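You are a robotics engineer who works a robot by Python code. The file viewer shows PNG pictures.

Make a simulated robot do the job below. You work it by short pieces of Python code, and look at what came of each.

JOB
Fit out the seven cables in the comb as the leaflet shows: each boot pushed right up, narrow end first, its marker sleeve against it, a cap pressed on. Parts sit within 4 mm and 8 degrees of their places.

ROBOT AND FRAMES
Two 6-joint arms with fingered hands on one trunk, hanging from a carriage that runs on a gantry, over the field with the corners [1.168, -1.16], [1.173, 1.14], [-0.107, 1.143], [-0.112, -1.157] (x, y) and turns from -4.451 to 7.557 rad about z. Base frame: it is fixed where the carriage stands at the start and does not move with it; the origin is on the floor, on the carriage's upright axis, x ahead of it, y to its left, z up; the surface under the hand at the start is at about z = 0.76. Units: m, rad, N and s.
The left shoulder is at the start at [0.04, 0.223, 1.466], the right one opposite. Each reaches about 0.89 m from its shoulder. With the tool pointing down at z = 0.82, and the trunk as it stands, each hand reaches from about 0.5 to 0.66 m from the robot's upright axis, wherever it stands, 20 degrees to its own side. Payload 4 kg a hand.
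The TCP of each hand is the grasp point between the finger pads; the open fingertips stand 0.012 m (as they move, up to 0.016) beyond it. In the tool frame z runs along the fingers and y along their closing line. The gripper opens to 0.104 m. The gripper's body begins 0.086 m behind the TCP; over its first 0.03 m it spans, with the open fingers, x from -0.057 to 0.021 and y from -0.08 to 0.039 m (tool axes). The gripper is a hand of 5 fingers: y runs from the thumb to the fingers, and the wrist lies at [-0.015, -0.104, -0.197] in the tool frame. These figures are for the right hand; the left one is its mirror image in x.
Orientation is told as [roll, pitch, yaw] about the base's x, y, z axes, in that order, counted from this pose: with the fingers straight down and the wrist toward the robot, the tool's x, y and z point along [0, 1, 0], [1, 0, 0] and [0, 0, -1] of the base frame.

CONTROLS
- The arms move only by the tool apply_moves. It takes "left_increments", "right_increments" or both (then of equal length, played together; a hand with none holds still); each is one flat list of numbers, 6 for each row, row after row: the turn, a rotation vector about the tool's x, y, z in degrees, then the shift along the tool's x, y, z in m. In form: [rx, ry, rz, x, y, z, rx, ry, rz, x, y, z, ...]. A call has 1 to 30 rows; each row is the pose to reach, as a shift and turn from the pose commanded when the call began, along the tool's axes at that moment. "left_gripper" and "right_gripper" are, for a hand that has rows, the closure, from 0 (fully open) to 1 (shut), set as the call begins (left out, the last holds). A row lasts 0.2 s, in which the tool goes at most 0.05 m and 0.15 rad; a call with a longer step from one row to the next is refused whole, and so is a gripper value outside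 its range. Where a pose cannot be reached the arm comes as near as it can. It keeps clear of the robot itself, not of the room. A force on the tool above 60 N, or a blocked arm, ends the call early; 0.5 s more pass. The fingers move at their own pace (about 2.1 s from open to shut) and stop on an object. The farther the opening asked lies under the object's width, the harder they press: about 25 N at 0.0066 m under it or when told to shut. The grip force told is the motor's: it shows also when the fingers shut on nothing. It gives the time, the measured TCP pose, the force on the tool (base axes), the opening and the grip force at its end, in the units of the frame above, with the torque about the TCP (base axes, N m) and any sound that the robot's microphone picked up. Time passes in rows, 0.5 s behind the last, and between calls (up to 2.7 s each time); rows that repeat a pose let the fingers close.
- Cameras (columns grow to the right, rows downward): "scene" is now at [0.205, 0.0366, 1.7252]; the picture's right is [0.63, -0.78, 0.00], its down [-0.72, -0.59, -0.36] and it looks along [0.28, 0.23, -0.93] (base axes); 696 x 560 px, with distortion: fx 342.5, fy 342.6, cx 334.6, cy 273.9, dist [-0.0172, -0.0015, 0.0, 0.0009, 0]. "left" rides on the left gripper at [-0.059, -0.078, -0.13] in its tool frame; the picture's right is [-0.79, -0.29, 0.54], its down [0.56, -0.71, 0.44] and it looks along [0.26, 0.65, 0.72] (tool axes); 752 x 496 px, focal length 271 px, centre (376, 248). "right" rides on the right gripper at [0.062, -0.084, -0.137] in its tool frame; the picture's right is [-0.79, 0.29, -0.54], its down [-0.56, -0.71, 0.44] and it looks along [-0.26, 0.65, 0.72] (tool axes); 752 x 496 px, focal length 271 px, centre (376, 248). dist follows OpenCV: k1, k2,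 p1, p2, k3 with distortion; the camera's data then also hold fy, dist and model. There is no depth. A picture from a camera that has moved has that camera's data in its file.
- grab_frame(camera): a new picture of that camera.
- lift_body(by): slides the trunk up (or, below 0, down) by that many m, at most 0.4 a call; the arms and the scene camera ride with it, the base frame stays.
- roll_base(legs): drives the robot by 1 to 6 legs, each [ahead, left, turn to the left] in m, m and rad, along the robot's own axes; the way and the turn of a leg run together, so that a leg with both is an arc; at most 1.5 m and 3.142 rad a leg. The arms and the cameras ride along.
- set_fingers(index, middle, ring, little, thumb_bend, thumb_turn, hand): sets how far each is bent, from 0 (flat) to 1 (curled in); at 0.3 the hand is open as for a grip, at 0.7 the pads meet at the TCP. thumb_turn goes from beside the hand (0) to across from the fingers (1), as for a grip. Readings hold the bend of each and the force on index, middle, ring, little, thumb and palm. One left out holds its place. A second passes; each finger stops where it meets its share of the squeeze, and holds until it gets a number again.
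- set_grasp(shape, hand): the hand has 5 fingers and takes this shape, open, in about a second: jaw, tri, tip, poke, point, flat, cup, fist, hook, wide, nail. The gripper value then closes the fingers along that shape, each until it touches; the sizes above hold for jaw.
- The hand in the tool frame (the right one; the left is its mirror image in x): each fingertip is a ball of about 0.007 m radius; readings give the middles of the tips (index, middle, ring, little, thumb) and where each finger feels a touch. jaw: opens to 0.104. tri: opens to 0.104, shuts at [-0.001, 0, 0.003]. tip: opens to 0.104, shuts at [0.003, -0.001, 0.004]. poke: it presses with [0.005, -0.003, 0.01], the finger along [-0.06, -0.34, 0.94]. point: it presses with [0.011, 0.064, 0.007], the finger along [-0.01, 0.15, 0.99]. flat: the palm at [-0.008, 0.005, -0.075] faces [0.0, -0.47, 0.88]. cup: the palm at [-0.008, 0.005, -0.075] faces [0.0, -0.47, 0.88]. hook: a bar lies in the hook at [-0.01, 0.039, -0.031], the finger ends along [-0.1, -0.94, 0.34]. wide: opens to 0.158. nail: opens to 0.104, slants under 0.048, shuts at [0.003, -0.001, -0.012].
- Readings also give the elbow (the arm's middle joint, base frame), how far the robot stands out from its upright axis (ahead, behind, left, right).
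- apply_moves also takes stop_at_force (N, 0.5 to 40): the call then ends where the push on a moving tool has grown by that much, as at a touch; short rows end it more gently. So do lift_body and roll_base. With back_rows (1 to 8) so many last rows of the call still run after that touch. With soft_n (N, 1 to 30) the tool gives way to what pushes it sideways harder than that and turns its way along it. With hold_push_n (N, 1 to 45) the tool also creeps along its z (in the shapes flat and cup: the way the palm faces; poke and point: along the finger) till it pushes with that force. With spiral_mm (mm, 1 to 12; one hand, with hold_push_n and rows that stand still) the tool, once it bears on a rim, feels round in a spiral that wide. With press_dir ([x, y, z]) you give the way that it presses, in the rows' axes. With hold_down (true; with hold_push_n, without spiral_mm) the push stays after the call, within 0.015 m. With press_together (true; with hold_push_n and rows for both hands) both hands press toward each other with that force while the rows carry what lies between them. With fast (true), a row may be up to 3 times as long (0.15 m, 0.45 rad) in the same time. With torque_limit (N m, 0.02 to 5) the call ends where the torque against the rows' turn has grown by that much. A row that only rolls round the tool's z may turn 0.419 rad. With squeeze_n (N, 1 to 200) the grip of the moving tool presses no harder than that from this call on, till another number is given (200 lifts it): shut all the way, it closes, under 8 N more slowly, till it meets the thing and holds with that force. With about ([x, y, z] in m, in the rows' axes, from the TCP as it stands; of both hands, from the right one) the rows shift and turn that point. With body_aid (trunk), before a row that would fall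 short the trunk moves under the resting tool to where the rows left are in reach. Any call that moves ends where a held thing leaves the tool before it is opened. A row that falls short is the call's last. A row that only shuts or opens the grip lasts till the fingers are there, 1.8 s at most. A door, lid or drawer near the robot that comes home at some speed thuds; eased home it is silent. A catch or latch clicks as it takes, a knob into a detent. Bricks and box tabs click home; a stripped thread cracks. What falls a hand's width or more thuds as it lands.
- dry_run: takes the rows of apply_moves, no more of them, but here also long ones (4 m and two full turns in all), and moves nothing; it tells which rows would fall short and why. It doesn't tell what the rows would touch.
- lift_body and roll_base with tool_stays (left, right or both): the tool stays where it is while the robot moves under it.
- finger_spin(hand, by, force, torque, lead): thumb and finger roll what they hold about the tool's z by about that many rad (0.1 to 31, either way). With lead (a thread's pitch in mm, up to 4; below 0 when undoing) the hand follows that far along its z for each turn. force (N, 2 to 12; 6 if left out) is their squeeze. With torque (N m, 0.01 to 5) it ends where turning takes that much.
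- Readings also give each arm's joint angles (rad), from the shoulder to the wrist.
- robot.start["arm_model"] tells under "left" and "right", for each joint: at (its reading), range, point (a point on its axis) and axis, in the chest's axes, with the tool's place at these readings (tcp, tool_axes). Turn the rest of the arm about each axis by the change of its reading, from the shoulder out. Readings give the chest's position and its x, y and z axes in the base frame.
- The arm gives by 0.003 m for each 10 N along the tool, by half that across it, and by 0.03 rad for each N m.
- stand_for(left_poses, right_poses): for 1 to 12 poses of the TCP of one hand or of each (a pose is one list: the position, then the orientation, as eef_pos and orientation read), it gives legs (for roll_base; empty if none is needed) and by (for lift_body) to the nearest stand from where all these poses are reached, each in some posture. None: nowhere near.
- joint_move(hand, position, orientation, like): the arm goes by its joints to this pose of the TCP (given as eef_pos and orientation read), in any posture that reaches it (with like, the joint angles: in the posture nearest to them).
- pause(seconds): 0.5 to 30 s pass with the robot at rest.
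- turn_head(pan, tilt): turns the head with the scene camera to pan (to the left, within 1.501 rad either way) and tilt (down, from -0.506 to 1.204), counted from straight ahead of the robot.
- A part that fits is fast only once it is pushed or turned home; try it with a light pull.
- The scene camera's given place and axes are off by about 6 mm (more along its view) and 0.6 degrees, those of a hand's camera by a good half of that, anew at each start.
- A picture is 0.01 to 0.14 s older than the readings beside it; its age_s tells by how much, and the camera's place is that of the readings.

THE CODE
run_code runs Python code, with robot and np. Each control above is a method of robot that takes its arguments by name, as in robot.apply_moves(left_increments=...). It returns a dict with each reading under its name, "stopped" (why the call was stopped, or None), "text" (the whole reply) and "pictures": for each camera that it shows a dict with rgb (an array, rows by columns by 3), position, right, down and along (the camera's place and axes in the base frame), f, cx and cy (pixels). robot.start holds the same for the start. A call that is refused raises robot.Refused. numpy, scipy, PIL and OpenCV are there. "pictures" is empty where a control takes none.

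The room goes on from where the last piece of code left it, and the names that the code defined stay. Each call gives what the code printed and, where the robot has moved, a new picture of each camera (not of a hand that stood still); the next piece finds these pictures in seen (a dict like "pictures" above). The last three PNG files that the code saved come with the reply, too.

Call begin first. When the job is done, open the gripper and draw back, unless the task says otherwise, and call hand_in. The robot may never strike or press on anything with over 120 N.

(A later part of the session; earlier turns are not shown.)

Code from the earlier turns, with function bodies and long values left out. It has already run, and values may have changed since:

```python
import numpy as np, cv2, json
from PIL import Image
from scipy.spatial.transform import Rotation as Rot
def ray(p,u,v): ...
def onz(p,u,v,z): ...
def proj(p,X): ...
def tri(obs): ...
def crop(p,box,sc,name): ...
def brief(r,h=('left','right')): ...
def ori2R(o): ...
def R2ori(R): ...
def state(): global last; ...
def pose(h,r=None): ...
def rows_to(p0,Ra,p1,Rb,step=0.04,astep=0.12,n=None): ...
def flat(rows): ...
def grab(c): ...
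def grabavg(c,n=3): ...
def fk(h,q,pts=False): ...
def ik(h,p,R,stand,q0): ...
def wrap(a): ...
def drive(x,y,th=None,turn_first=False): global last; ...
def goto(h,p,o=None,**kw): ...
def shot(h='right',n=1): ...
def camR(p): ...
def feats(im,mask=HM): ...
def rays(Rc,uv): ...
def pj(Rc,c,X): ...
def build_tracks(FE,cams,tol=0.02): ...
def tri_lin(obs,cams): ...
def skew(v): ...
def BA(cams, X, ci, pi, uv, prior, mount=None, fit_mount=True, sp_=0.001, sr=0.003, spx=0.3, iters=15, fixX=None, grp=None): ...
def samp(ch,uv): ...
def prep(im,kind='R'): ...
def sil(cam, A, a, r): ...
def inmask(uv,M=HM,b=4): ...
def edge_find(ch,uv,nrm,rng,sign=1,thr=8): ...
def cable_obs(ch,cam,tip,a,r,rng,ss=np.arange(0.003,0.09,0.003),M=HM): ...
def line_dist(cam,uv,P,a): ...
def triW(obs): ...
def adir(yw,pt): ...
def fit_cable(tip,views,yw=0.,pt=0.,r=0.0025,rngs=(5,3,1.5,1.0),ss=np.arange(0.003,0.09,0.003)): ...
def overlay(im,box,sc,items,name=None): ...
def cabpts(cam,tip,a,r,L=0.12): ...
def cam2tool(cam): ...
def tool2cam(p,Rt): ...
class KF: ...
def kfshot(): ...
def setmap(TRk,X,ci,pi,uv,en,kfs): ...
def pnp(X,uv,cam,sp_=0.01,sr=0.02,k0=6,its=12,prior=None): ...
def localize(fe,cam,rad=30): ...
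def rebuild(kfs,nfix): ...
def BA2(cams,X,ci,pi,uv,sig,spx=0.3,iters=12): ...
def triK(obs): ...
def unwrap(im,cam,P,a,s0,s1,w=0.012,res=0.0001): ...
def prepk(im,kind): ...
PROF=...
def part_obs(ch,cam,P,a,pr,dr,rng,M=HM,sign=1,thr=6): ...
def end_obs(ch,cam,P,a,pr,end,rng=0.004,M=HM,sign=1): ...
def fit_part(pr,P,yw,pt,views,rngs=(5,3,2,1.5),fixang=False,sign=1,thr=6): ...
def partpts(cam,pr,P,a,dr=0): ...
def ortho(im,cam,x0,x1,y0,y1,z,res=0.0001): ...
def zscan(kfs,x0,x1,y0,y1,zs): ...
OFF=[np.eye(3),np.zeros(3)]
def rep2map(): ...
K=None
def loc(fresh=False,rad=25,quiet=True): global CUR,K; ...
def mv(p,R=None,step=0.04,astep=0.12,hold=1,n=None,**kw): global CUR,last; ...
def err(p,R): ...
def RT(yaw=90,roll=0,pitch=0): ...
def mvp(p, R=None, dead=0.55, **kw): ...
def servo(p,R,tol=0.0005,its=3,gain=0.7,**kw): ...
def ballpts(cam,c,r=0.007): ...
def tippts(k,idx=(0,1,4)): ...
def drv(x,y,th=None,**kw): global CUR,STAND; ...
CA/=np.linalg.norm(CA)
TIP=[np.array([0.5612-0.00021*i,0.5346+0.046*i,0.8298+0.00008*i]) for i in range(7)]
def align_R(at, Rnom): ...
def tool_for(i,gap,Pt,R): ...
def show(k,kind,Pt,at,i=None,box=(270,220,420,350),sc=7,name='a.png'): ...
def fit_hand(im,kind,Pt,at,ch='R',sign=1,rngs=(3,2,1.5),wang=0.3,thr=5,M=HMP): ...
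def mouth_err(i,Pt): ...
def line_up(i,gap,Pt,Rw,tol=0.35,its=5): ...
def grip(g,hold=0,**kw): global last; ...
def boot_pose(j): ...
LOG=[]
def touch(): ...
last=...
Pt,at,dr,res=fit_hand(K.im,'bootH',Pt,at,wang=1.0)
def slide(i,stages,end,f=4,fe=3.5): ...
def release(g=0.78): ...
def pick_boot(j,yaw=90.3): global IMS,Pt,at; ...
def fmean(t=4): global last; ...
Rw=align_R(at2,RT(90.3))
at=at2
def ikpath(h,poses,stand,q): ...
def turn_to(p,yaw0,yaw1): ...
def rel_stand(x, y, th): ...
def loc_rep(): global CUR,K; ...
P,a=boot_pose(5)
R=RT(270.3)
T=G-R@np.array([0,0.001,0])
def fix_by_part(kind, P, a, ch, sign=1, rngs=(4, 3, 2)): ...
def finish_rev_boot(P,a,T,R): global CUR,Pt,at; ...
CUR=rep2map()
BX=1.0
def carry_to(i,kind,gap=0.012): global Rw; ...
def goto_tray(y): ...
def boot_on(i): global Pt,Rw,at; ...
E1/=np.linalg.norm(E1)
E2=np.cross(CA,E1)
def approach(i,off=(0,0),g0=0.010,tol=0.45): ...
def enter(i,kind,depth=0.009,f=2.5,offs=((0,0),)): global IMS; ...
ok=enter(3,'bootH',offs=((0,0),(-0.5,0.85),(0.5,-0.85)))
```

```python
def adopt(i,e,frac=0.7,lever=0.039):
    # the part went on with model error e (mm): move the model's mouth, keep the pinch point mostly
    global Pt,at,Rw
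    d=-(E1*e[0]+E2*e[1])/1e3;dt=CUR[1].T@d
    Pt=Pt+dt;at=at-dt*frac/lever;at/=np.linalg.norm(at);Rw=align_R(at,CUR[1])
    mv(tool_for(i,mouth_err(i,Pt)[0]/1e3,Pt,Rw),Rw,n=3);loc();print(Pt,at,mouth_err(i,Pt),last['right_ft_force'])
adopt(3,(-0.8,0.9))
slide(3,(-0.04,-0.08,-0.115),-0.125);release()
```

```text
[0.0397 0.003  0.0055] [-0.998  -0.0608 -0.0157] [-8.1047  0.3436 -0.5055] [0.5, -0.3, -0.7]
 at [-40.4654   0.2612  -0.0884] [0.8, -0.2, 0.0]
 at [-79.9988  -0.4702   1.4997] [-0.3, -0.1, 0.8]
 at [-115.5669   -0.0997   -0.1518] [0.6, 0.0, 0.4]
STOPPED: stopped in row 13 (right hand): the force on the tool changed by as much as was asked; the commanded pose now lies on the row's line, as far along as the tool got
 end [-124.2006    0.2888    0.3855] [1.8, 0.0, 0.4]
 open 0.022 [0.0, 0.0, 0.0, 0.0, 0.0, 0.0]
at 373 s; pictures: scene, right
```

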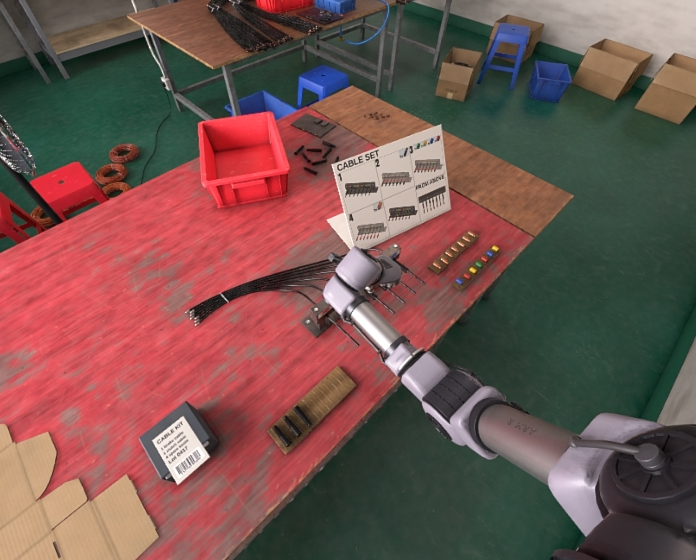

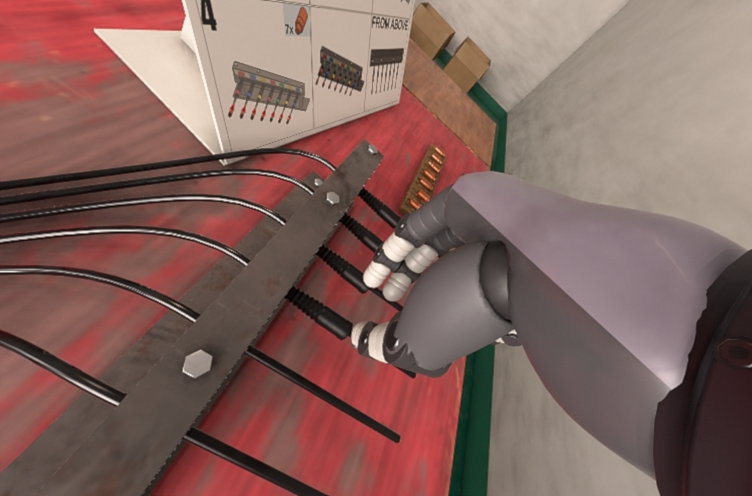

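```python
OFFS=((0,0),(-0.5,0.85),(0.5,-0.85),(-1.0,1.7),(1.0,-1.7))
def boot_on(i):
    global Pt,at,Rw
    G=Pt+at*0.039;at=np.array([-1,-0.015,-0.03]);at/=np.linalg.norm(at);G[1]=0.0003;G[2]+=0.0003;Pt=G-at*0.039
    carry_to(i,'boot')
    Pt,at,dr,res=fit_hand(K.im,'bootH',Pt,at,wang=1.0,rngs=(4,3,2,1.5));print('fit',Pt,at,dr,res)
    Rw=align_R(at,RT(90.3));return enter(i,'bootH',offs=OFFS)
goto_tray(0.292);pick_boot(1);print(boot_on(2))
```

```text
above (array([ 0.2193, -0.326 ,  0.4772]), array([-0.0354, -0.1718, -0.0103])) 0.0209
STOPPED: stopped in row 8 (right hand): the force on the tool changed by as much as was asked; the commanded pose now lies on the row's line, as far along as the tool got
down [-0.7107  0.5961  2.5235] [0.0, 1.1, 0.0, 0.0, 0.0, 0.1] [None, [-0.0085, 0.0286, 0.0043], None, None, None]
STOPPED: stopped in row 4 (right hand): the force on the tool changed by as much as was asked; the commanded pose now lies on the row's line, as far along as the tool got
down [ 0.4209 -0.1793  1.32  ] [0.6, 0.4, 0.0, 0.0, 0.8, 0.0] [[0.0062, 0.0069, 0.0057], [-0.0101, 0.0081, 0.0051], None, None, [0.0001, -0.0084, 0.0045]]
t=390.1 stopped=None base=[1.0017, -0.1528, -3.136] chestz=1.3753
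 right: pos=[0.5921, 0.2908, 0.8262] ori=[-0.002, 0.0, 1.576] F=[-0.7, -0.5, -0.5] M=[0.0, 0.01, 0.0] w=0.0126 g=10.2 ff=[3.9, 3.1, 0.0, 0.0, 7.1, 0.0]
[0.0398 0.0012 0.0082] [-0.9978 -0.0005 -0.0668] [[0.0063, 0.0084, 0.0059], [-0.0105, 0.007, 0.005], None, None, [0.0015, -0.0073, 0.0034]]
fit [0.0391 0.0005 0.0073] [-0.9994 -0.0147 -0.0302] 5.0986360161607314e-05 0.3027918409548504
off (0, 0) lined [ 2.5477 -0.2767  0.1021] in [-7.4074 -0.5539  0.1527] [0.5, 0.0, 0.3]
True
at 401 s; pictures: scene, right, left, b.png, a.png
```

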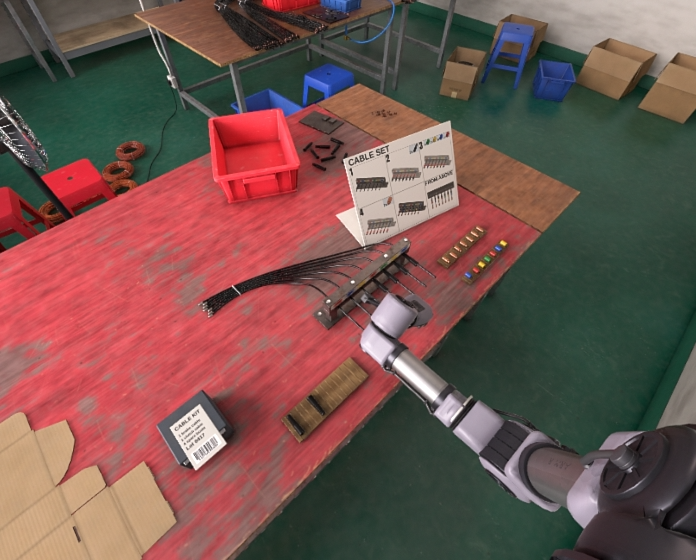

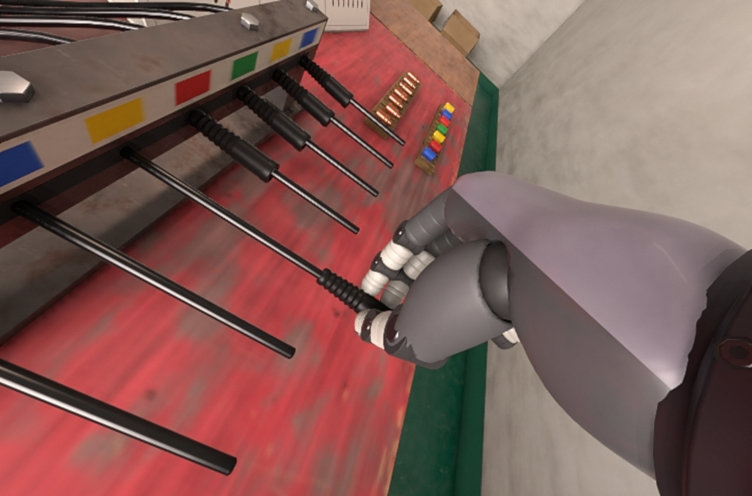

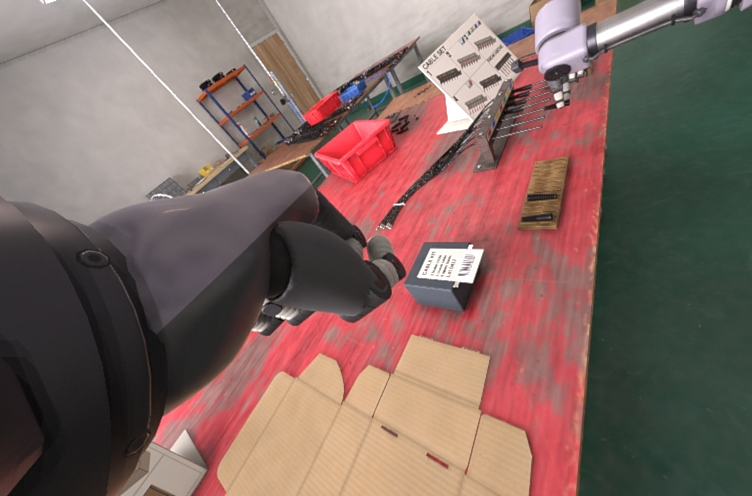

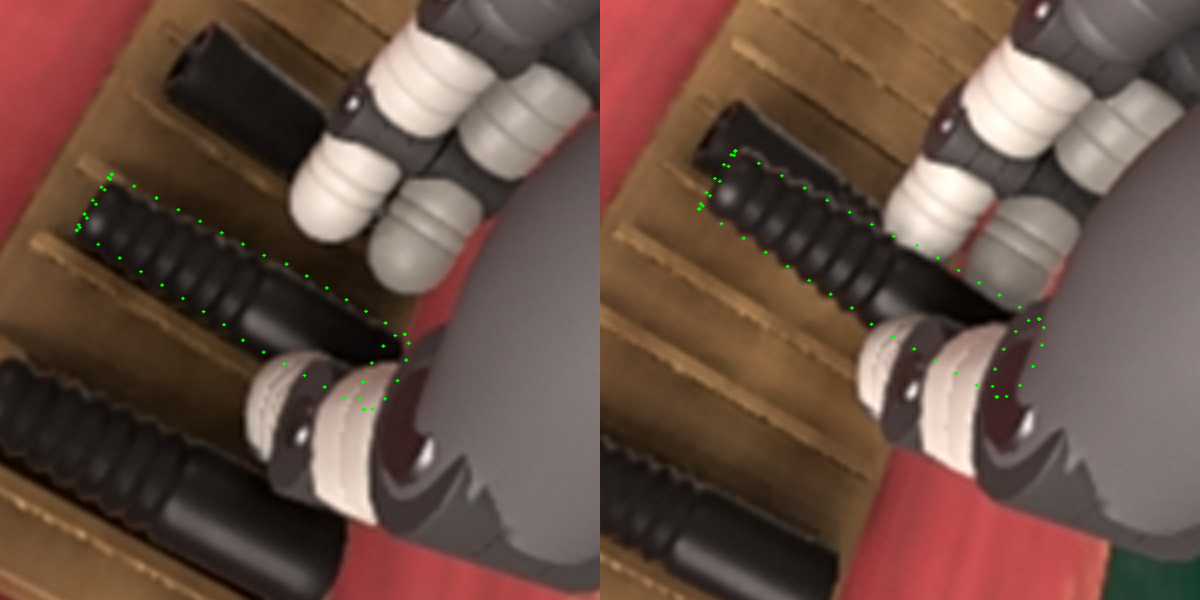

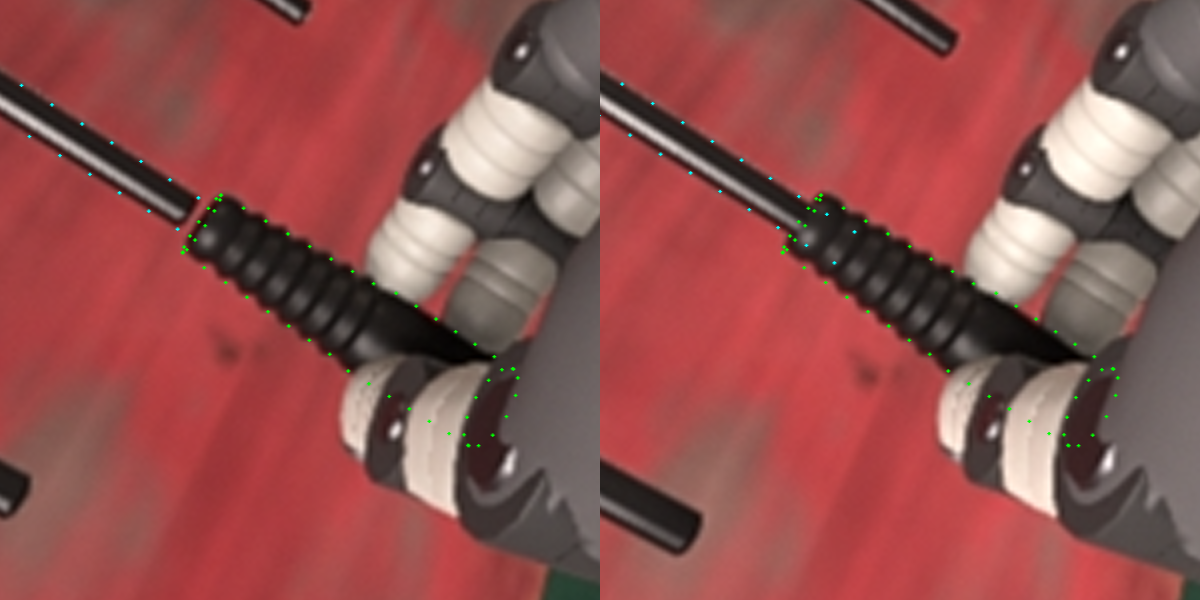

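```python
slide(2,(-0.04,-0.08,-0.115),-0.125);release()
goto_tray(0.259);pick_boot(0);print(boot_on(1))
```

```text
STOPPED: stopped in row 11 (right hand): the force on the tool changed by as much as was asked; the commanded pose now lies on the row's line, as far along as the tool got
 at [-36.6425  -0.059    0.7349] [0.1, -0.9, 0.7]
Traceback (most recent call last):
  File "code54", line 2, in <module>
    slide(2,(-0.04,-0.08,-0.115),-0.125);release()
    ~~~~~^^^^^^^^^^^^^^^^^^^^^^^^^^^^^^^
  File "code41", line 6, in slide
    if r['stopped']: raise Exception('stopped early')
                     ^^^^^^^^^^^^^^^^^^^^^^^^^^^^^^^^
Exception: stopped early
at 404 s; pictures: scene, right
```

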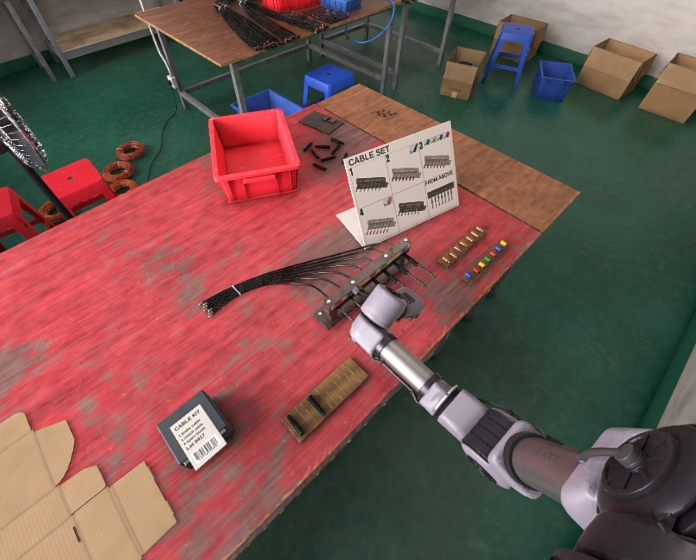

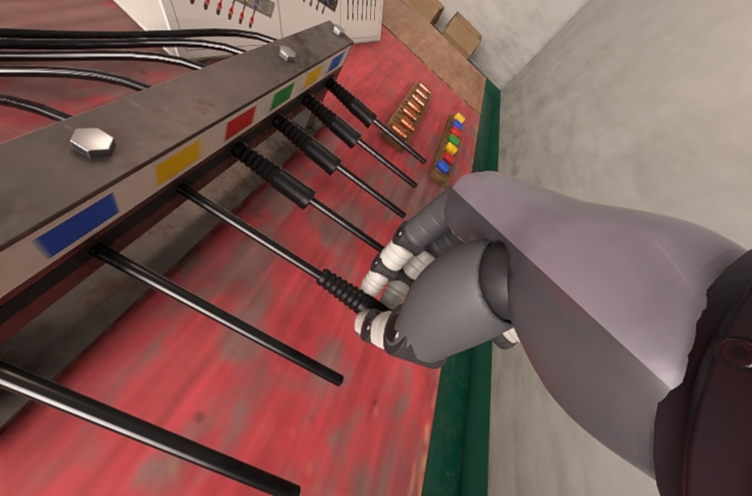

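```python
def favg(n=6):
    global last
    o=[]
    for _ in range(n): last=robot.pause(seconds=0.5);o.append(last['right_ft_force'])
    return np.mean(o,0)
print(favg())
def slide(i,stages,end,f=4,fe=3.5,relief=4):
    for g in stages:
        while True:
            d=abs(mouth_err(i,Pt)[0]/1e3-g)
            r=mv(tool_for(i,g,Pt,CUR[1]),step=max(0.002,d/28),stop_at_force=f);loc();print(' at',mouth_err(i,Pt),last['right_ft_force'])
            if not r['stopped']: break
            relief-=1;fa=favg();print('  force',fa)
            if relief<0 or np.linalg.norm(fa[1:])<0.5: raise Exception('stopped early')
            ease(i,fa)
    r=mv(tool_for(i,end-0.006,Pt,CUR[1]),step=0.001,stop_at_force=fe);loc();e=mouth_err(i,Pt);print(' end',e,last['right_ft_force'])
    assert r['stopped'] and abs(e[0]/1e3-end)<0.002
def ease(i,fa,amt=0.0009):
    # move the pinch along the side force, turning about the mouth by half of it
    global Pt,at,Rw
    u=np.array([0,fa[1],fa[2]]);u/=np.linalg.norm(u);dt=CUR[1].T@(-u*amt)
    Pt=Pt+0.3*dt;at=at+0.7*dt/0.039;at/=np.linalg.norm(at);Rw=align_R(at,CUR[1])
    mv(tool_for(i,mouth_err(i,Pt)[0]/1e3+0.002,Pt,Rw),Rw,n=3);loc();print('  eased',Pt,at,mouth_err(i,Pt))
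slide(2,(-0.05,-0.08,-0.115),-0.125);release()
```

```text
[-0.75 -0.35  0.9 ]
STOPPED: stopped in row 4 (right hand): the force on the tool changed by as much as was asked; the commanded pose now lies on the row's line, as far along as the tool got
 at [-38.104   -0.0322   0.1811] [1.6, -1.7, 2.4]
  force [ 2.0667 -0.7     2.1   ]
  eased [0.0391 0.0006 0.0076] [-0.9998 -0.0096 -0.0148] [-36.9566  -1.1804   0.0386]
STOPPED: stopped in row 6 (right hand): the force on the tool changed by as much as was asked; the commanded pose now lies on the row's line, as far along as the tool got
 at [-43.6312   0.3787   0.0629] [0.2, -0.4, 2.1]
  force [-0.3167 -0.4167  1.7   ]
  eased [0.0391 0.0007 0.0078] [-1.     -0.0057  0.0008] [-41.4271  -0.0563  -0.3584]
 at [-50.1752  -0.2476   0.0443] [0.3, -1.0, 0.2]
 at [-80.0623   0.1103   0.2119] [-0.2, -0.7, 1.1]
 at [-114.4235   -0.1754    0.358 ] [0.0, 0.3, 0.2]
STOPPED: stopped in row 12 (right hand): the force on the tool changed by as much as was asked; the commanded pose now lies on the row's line, as far along as the tool got
 end [-123.9112   -0.3115    0.2324] [2.5, 0.3, 1.9]
 open 0.0227 [0.0, 0.1, 0.1, 0.1, 0.0, 0.0]
at 434 s; pictures: scene, right
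```

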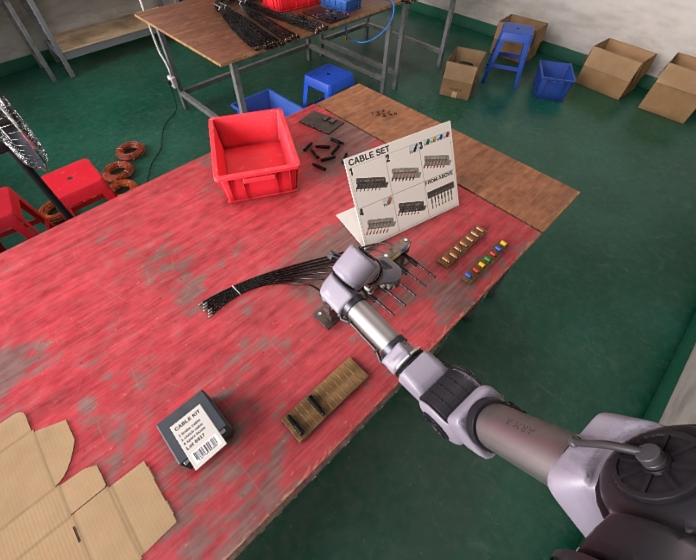

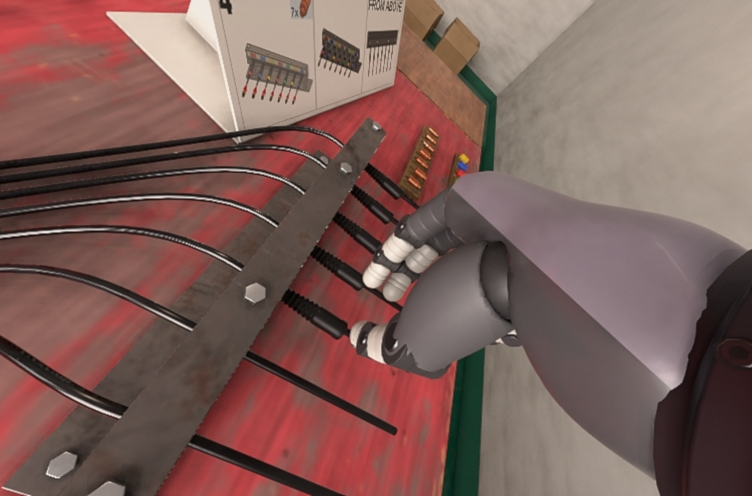

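```python
def boot_on(i):
    global Pt,at,Rw
    G=Pt+at*0.039;at=np.array([-1,-0.015,-0.025]);at/=np.linalg.norm(at);G[1]=0.0003;G[2]+=0.0006;Pt=G-at*0.039
    carry_to(i,'boot')
    Pt,at,dr,res=fit_hand(K.im,'bootH',Pt,at,wang=1.0,rngs=(4,3,2,1.5));print('fit',Pt,at,dr,res)
    Rw=align_R(at,RT(90.3));return enter(i,'bootH',offs=OFFS)
goto_tray(0.259);pick_boot(0);print(boot_on(1))
```

```text
above (array([-0.9624, -0.2121, -0.2359]), array([ 0.1596, -0.1047, -0.2253])) 0.0206
down [ 0.898  -0.2001 -0.2381] [0.0, 0.1, 0.0, 0.1, 0.0, 0.1] None
t=446.7 stopped=None base=[0.9964, -0.1878, -3.137] chestz=1.3741
 right: pos=[0.5912, 0.2566, 0.8251] ori=[-0.001, -0.003, 1.572] F=[0.4, -0.9, -1.2] M=[0.0, -0.01, 0.02] w=0.011 g=9.6 ff=[4.2, 5.0, 0.1, 0.0, 9.2, 0.1]
[0.0403 0.0011 0.0067] [-0.9977  0.0033 -0.0673] [[0.0071, 0.0077, 0.0038], [-0.01, 0.0075, 0.0041], None, None, [-0.0003, -0.0076, 0.0026]]
fit [0.0399 0.0021 0.0049] [-0.9989 -0.0472 -0.0058] 1.5355174177771217e-05 0.29735107441126873
STOPPED: stopped in row 6 (right hand): the force on the tool changed by as much as was asked; the commanded pose now lies on the row's line, as far along as the tool got
off (0, 0) lined [ 2.6989  0.2423 -0.3584] in [ 0.1011  0.4289 -0.7822] [1.5, -0.3, 0.4]
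off (-0.5, 0.85) lined [ 2.79   -0.2092  1.1758] in [-9.1245 -1.1669  1.1887] [0.6, -0.3, 1.0]
True
at 465 s; pictures: scene, right, left, b.png, a.png
```

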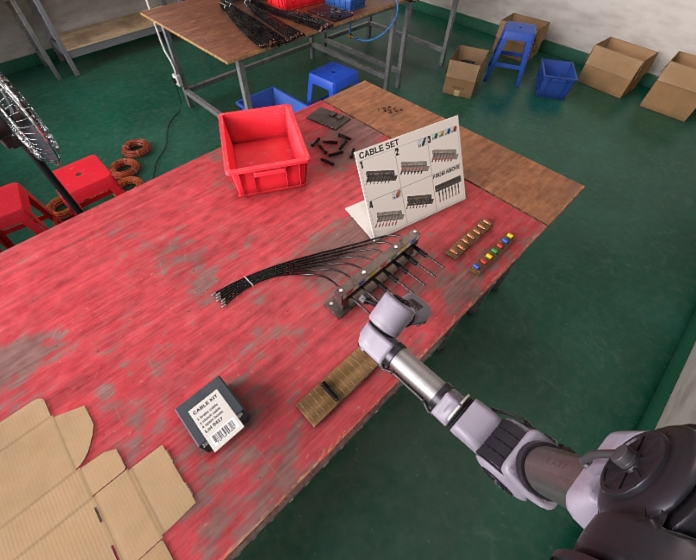

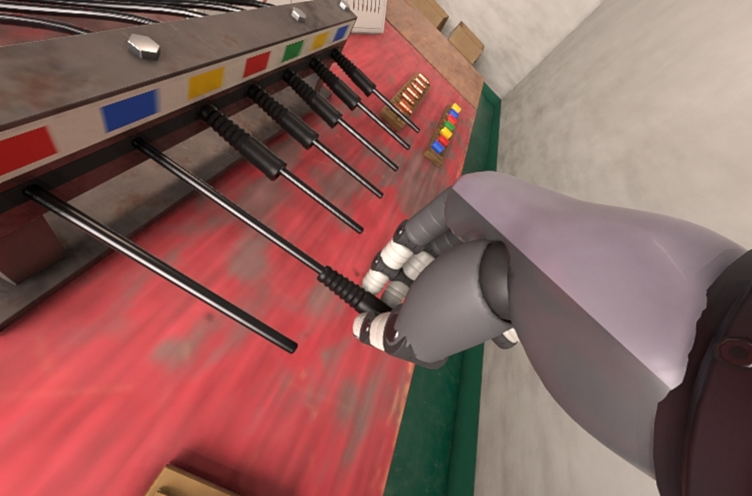

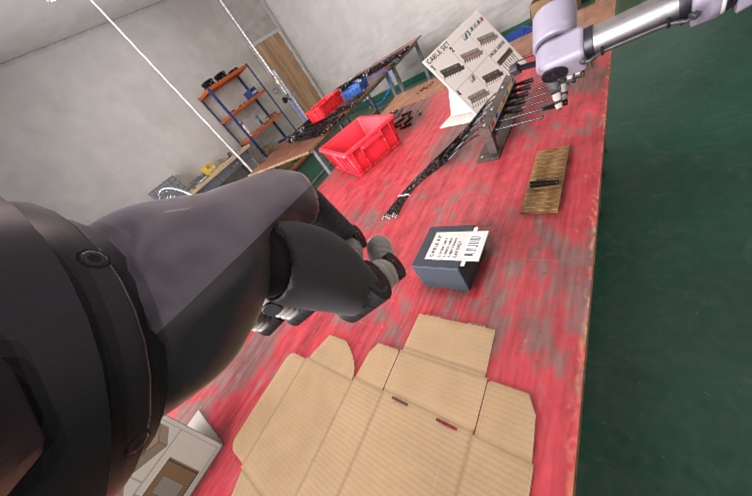

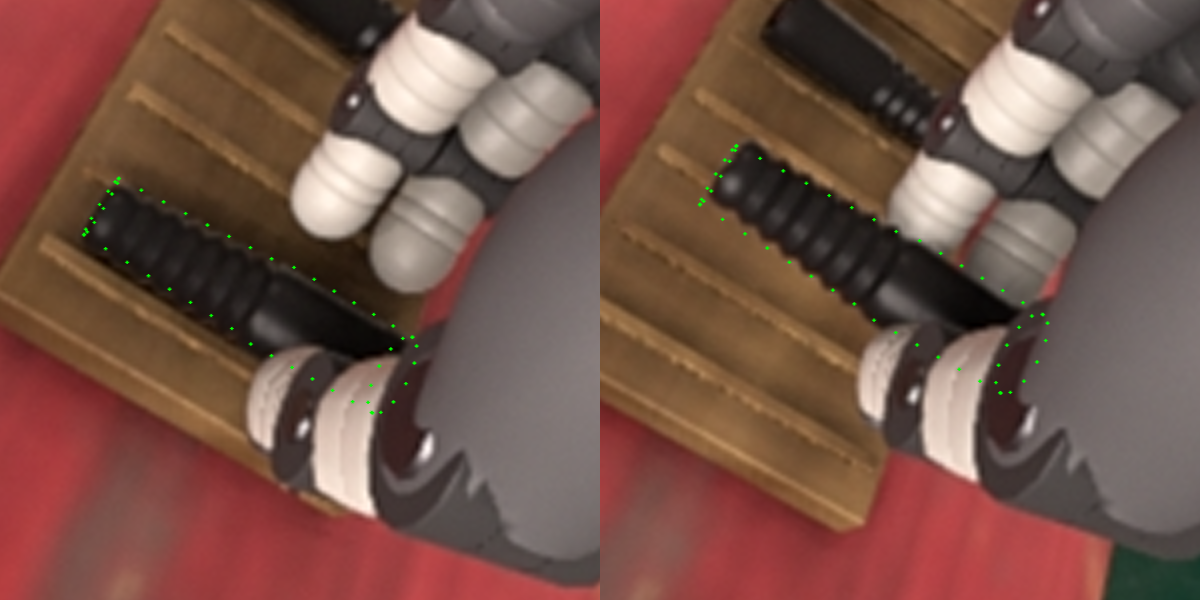

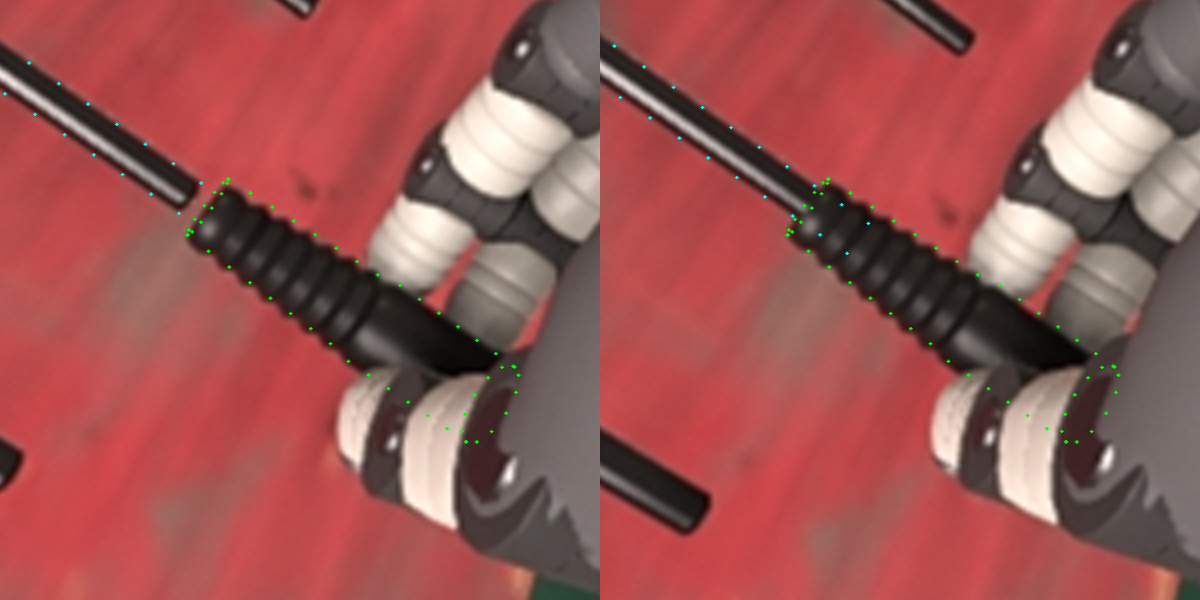

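```python
Pt,at,dr,res=fit_hand(shot()['rgb'],'bootH',Pt,at,wang=1.0);e=mouth_err(1,Pt);print(Pt,at,e,last['right_finger forces'],touch())
Pt[0]=0.0397
adopt(1,e[1:]*0.75)
slide(1,(-0.04,-0.08,-0.115),-0.125);release()
```

```text
[0.0392 0.0018 0.0051] [-0.9983 -0.058   0.0008] [-8.4252 -1.376   1.0553] [5.1, 4.1, 0.1, 0.1, 8.9, 0.0] [[0.0075, 0.0069, 0.0037], [-0.0104, 0.0055, 0.0032], None, None, [-0.0005, -0.0087, 0.0042]]
[0.0396 0.0029 0.0059] [-0.997  -0.0763 -0.0136] [-8.969   0.1435  0.1591] [0.2, 0.0, 0.3]
 at [-39.8083  -0.932   -0.151 ] [-0.5, 0.1, -0.3]
 at [-79.9089   0.8517   0.2655] [0.0, -0.2, 0.0]
 at [-115.1246   -0.6095    0.1827] [0.5, 0.0, -0.9]
STOPPED: stopped in row 14 (right hand): the force on the tool changed by as much as was asked; the commanded pose now lies on the row's line, as far along as the tool got
 end [-124.5782   -0.1247   -1.1195] [2.3, 0.4, 0.9]
 open 0.023 [0.0, 0.0, 0.0, 0.0, 0.1, 0.0]
at 485 s; pictures: scene, right
```

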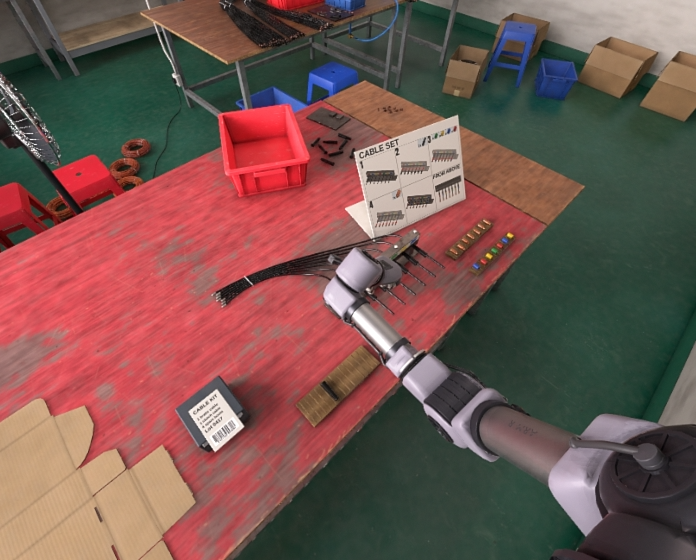

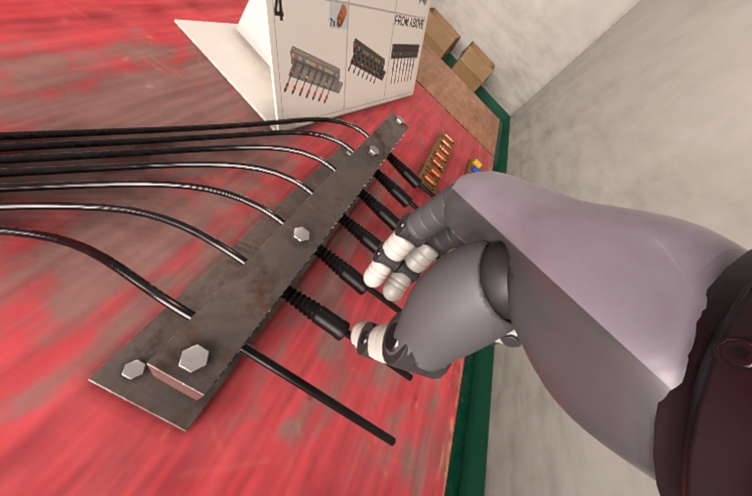

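```python
bx,by,_=last['robot x, y, heading']
mv([0.60,by+0.44,0.91],RT(100),step=0.03);drv(1.015,-0.095);loc();print(K.n,CUR[0]-pose('right')[0])
P,a=boot_pose(2);R=RT(270.3);G=P+a*0.0395;T=G-R@np.array([0,0.001,0]);T[2]=0.7823
turn_to(np.array([T[0],T[1],0.90]),100,270.3)
OFF[0]=np.eye(3);OFF[1]=np.array([-0.0002,0.002,0.0003]);CUR=rep2map()
mv([T[0],T[1],0.815],R,step=0.015,right_gripper=0.81,stop_at_force=5)
loc_rep();CUR=fix_by_part('bootH',P,a,'R');print(err(T,R))
mvp([T[0],T[1],0.793],R,step=0.01);loc_rep();CUR=fix_by_part('bootH',P,a,'R');print(err(T,R))
overlay(K.im,(270,220,440,380),4,[(partpts(K.cam,PROF['boot'],P,a),(0,255,0))],'a.png');
```

```text
248 [ 0.0015  0.0007 -0.0016]
 fix [-0.6222 -0.3425  0.    ] 1.25 0.13
(array([-0.1111,  1.2388, 33.4   ]), array([ 0.0596, -0.286 ,  0.3184]))
 fix [ 0.2259 -0.4609  0.    ] 1.2 0.2
(array([-1.9852, -1.6221,  9.3   ]), array([ 0.0587, -0.1714,  0.3185]))
at 500 s; pictures: scene, right, left, a.png
```

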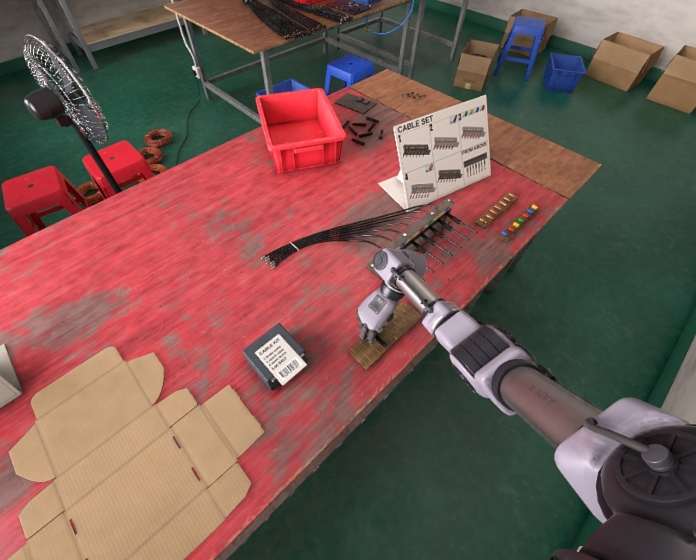

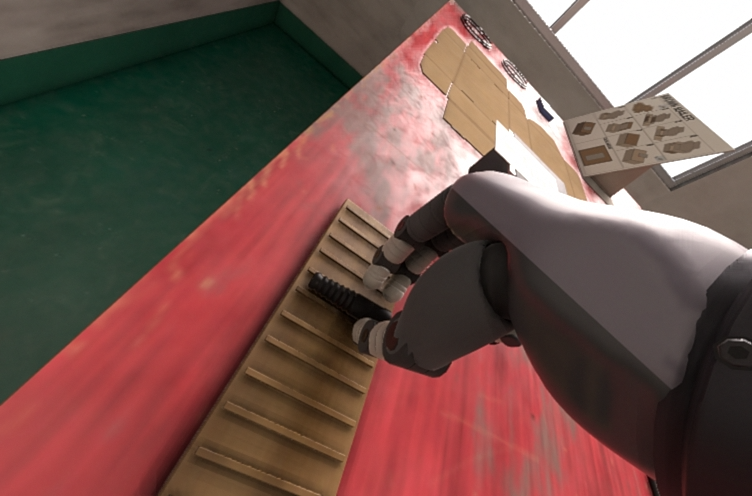

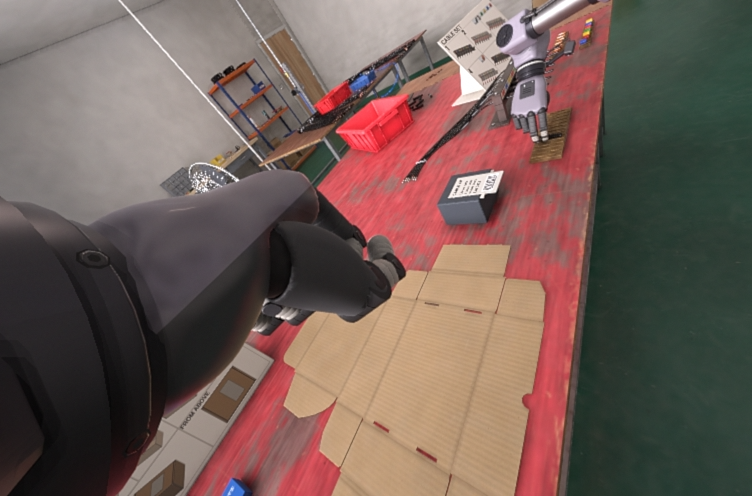

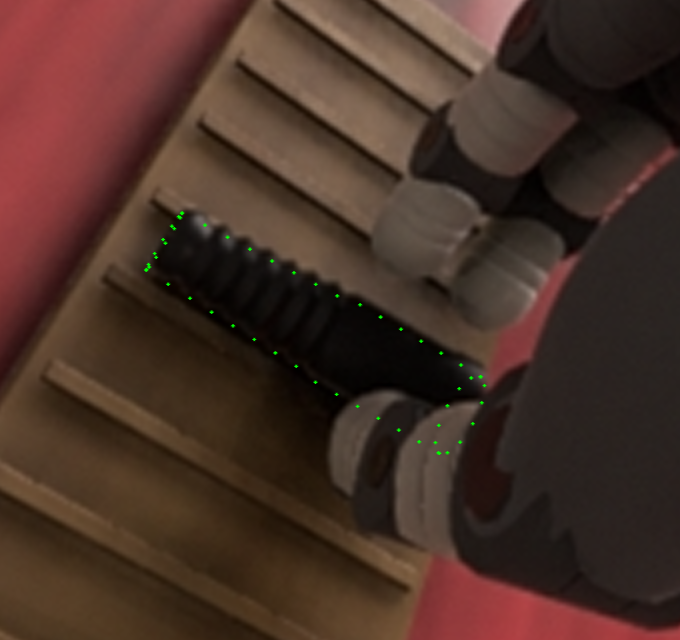

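```python
mvp([T[0],T[1]-0.0005,0.7905],R);loc_rep();CUR=fix_by_part('bootH',P,a,'R');print(err(T,R))
finish_rev_boot(P,a,T,R)
mv([CUR[0][0],CUR[0][1],0.90],step=0.03)
turn_to(np.array([0.60,0.34,0.90]),270.3,100)
OFF[1]=np.array([0.0015,0.0,0.0]);CUR=rep2map()
mv([0.63,0.37,0.885],RT(90.3));loc()
OFFS=((-0.3,0.5),(-0.8,1.3),(0.2,-0.3),(-1.2,2.0),(0.8,-1.2))
print(boot_on(0))
```

```text
fix [0.3117 0.9221 0.    ] 1.24 0.13
(array([0.4265, 0.5   , 8.9   ]), array([ 0.0596, -0.286 ,  0.3184]))
STOPPED: stopped in row 10 (right hand): the force on the tool changed by as much as was asked; the commanded pose now lies on the row's line, as far along as the tool got
down [ 0.4265 -1.1     0.    ] [0.1, 0.3, 0.1, 0.0, 0.4, 0.0] None
t=506.8 stopped=None base=[1.018, -0.0974, -3.138] chestz=1.3744
 right: pos=[0.5718, 0.3222, 0.8245] ori=[0.004, 0.003, -1.558] F=[-0.5, 0.4, -0.1] M=[0.0, -0.02, 0.0] w=0.0115 g=10.2 ff=[4.6, 4.6, 0.1, 0.0, 9.3, 0.0]
[0.0389 0.0001 0.0072] [-0.9973 -0.0063 -0.0738] [[0.007, 0.0079, 0.003], [-0.0103, 0.0062, 0.0031], None, None, [-0.0002, -0.0088, 0.0033]]
fit [0.0385 0.0011 0.0058] [-0.9996 -0.0112 -0.0272] 6.547813093603296e-05 0.38481490054257694
STOPPED: stopped in row 6 (right hand): the force on the tool changed by as much as was asked; the commanded pose now lies on the row's line, as far along as the tool got
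off (-0.3, 0.5) lined [ 1.3675 -0.1683  0.3476] in [-2.3685 -0.8242 -0.452 ] [-0.1, -0.4, 0.6]
off (-0.8, 1.3) lined [ 2.7322 -0.991   1.2639] in [-8.6897 -1.3317  0.9854] [0.2, 0.8, -0.1]
True
at 531 s; pictures: scene, right, left, b.png, a.png
```

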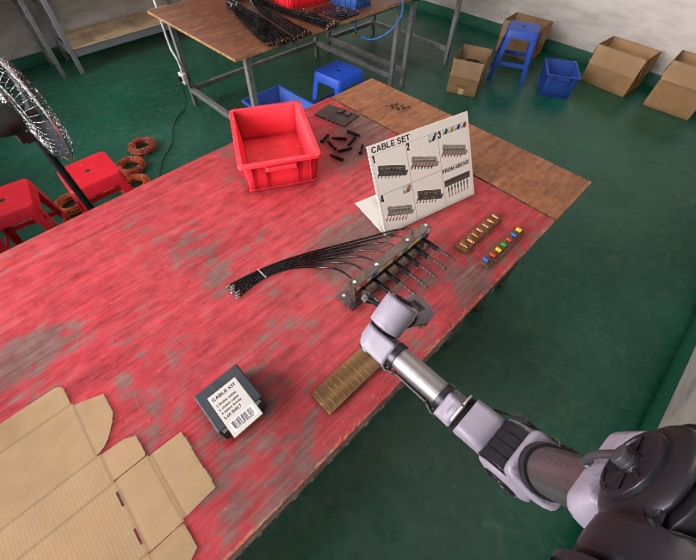

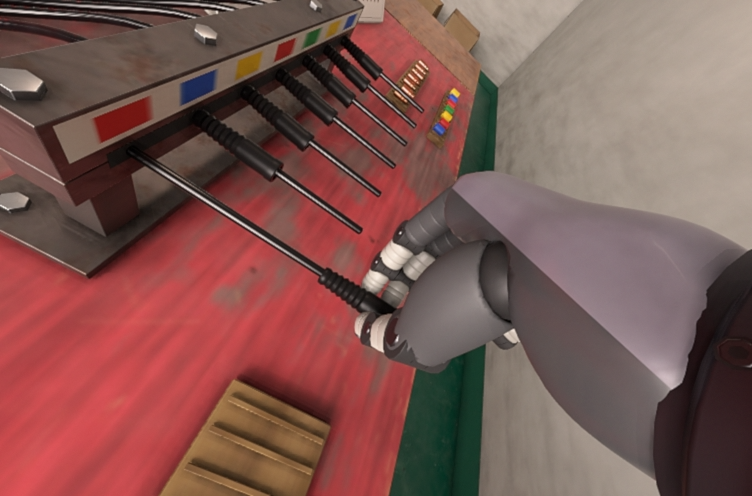

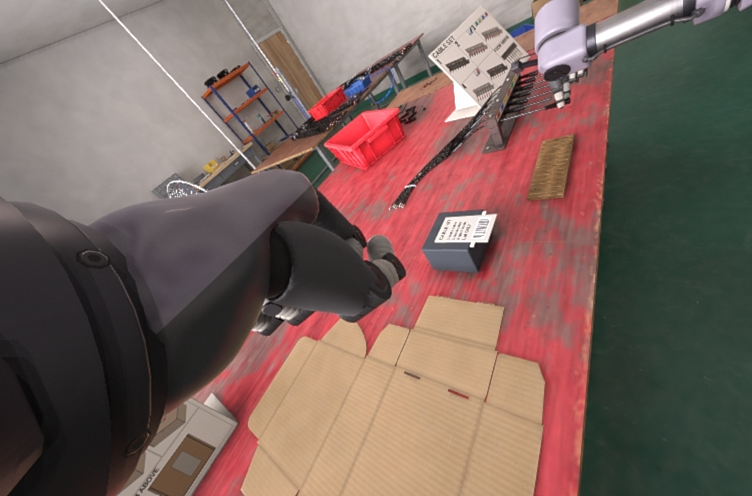

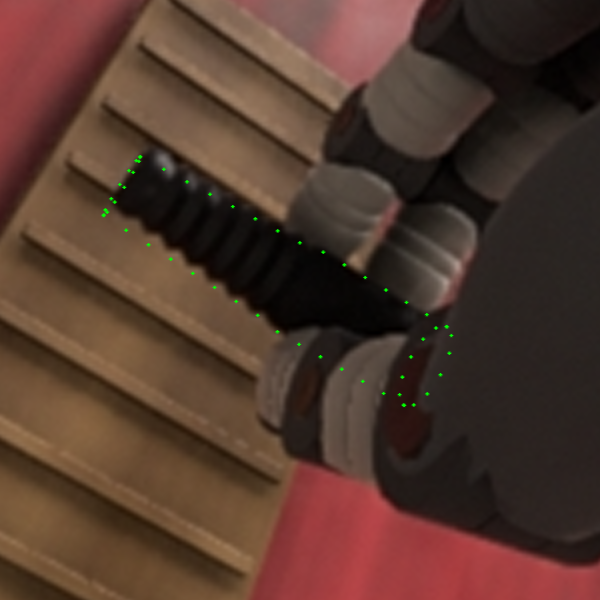

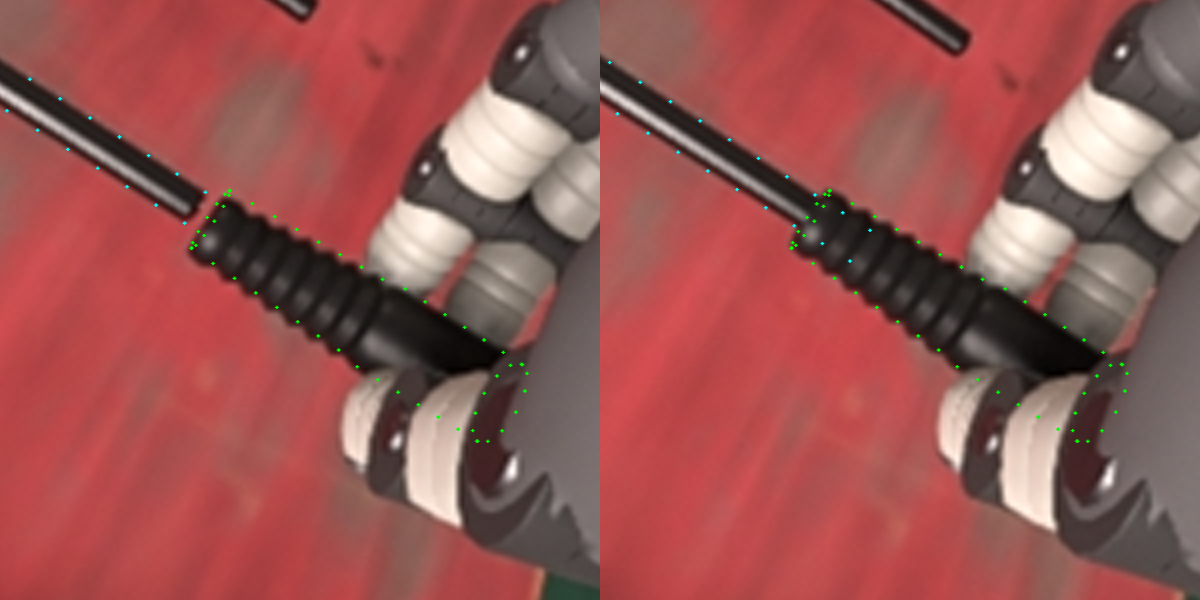

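```python
Pt,at,dr,res=fit_hand(shot()['rgb'],'bootH',Pt,at,wang=1.0);e=mouth_err(0,Pt);print(Pt,at,e)
adopt(0,np.array([-0.5,0.6]))
slide(0,(-0.04,-0.08,-0.115),-0.125);release()
mv([0.60,0.56,0.89],RT(90.3),step=0.03);loc()
overlay(K.im,(0,20,450,330),3,[(partpts(K.cam,PROF['bootH'],TIP[i]-CA*0.125,CA),(0,255,0)) for i in range(7)],'a.png');
```

```text
[0.0384 0.0011 0.0057] [-0.9995 -0.0224 -0.0206] [-8.5895 -1.2511  1.0333]
[0.0384 0.0016 0.0063] [-0.999  -0.0313 -0.0314] [-8.1912  0.8042  0.6415] [0.2, 0.3, -0.5]
 at [-39.5136  -0.413   -0.2588] [0.1, 1.7, -0.5]
 at [-80.867    0.3574   0.2025] [0.4, -0.2, 0.3]
 at [-115.2468   -0.6682    0.5304] [0.4, -0.2, -0.4]
STOPPED: stopped in row 13 (right hand): the force on the tool changed by as much as was asked; the commanded pose now lies on the row's line, as far along as the tool got
 end [-123.654    -0.314    -0.4159] [1.8, 0.9, 0.3]
 open 0.0222 [0.0, 0.0, 0.0, 0.1, 0.1, 0.0]
at 553 s; pictures: scene, right, a.png
```

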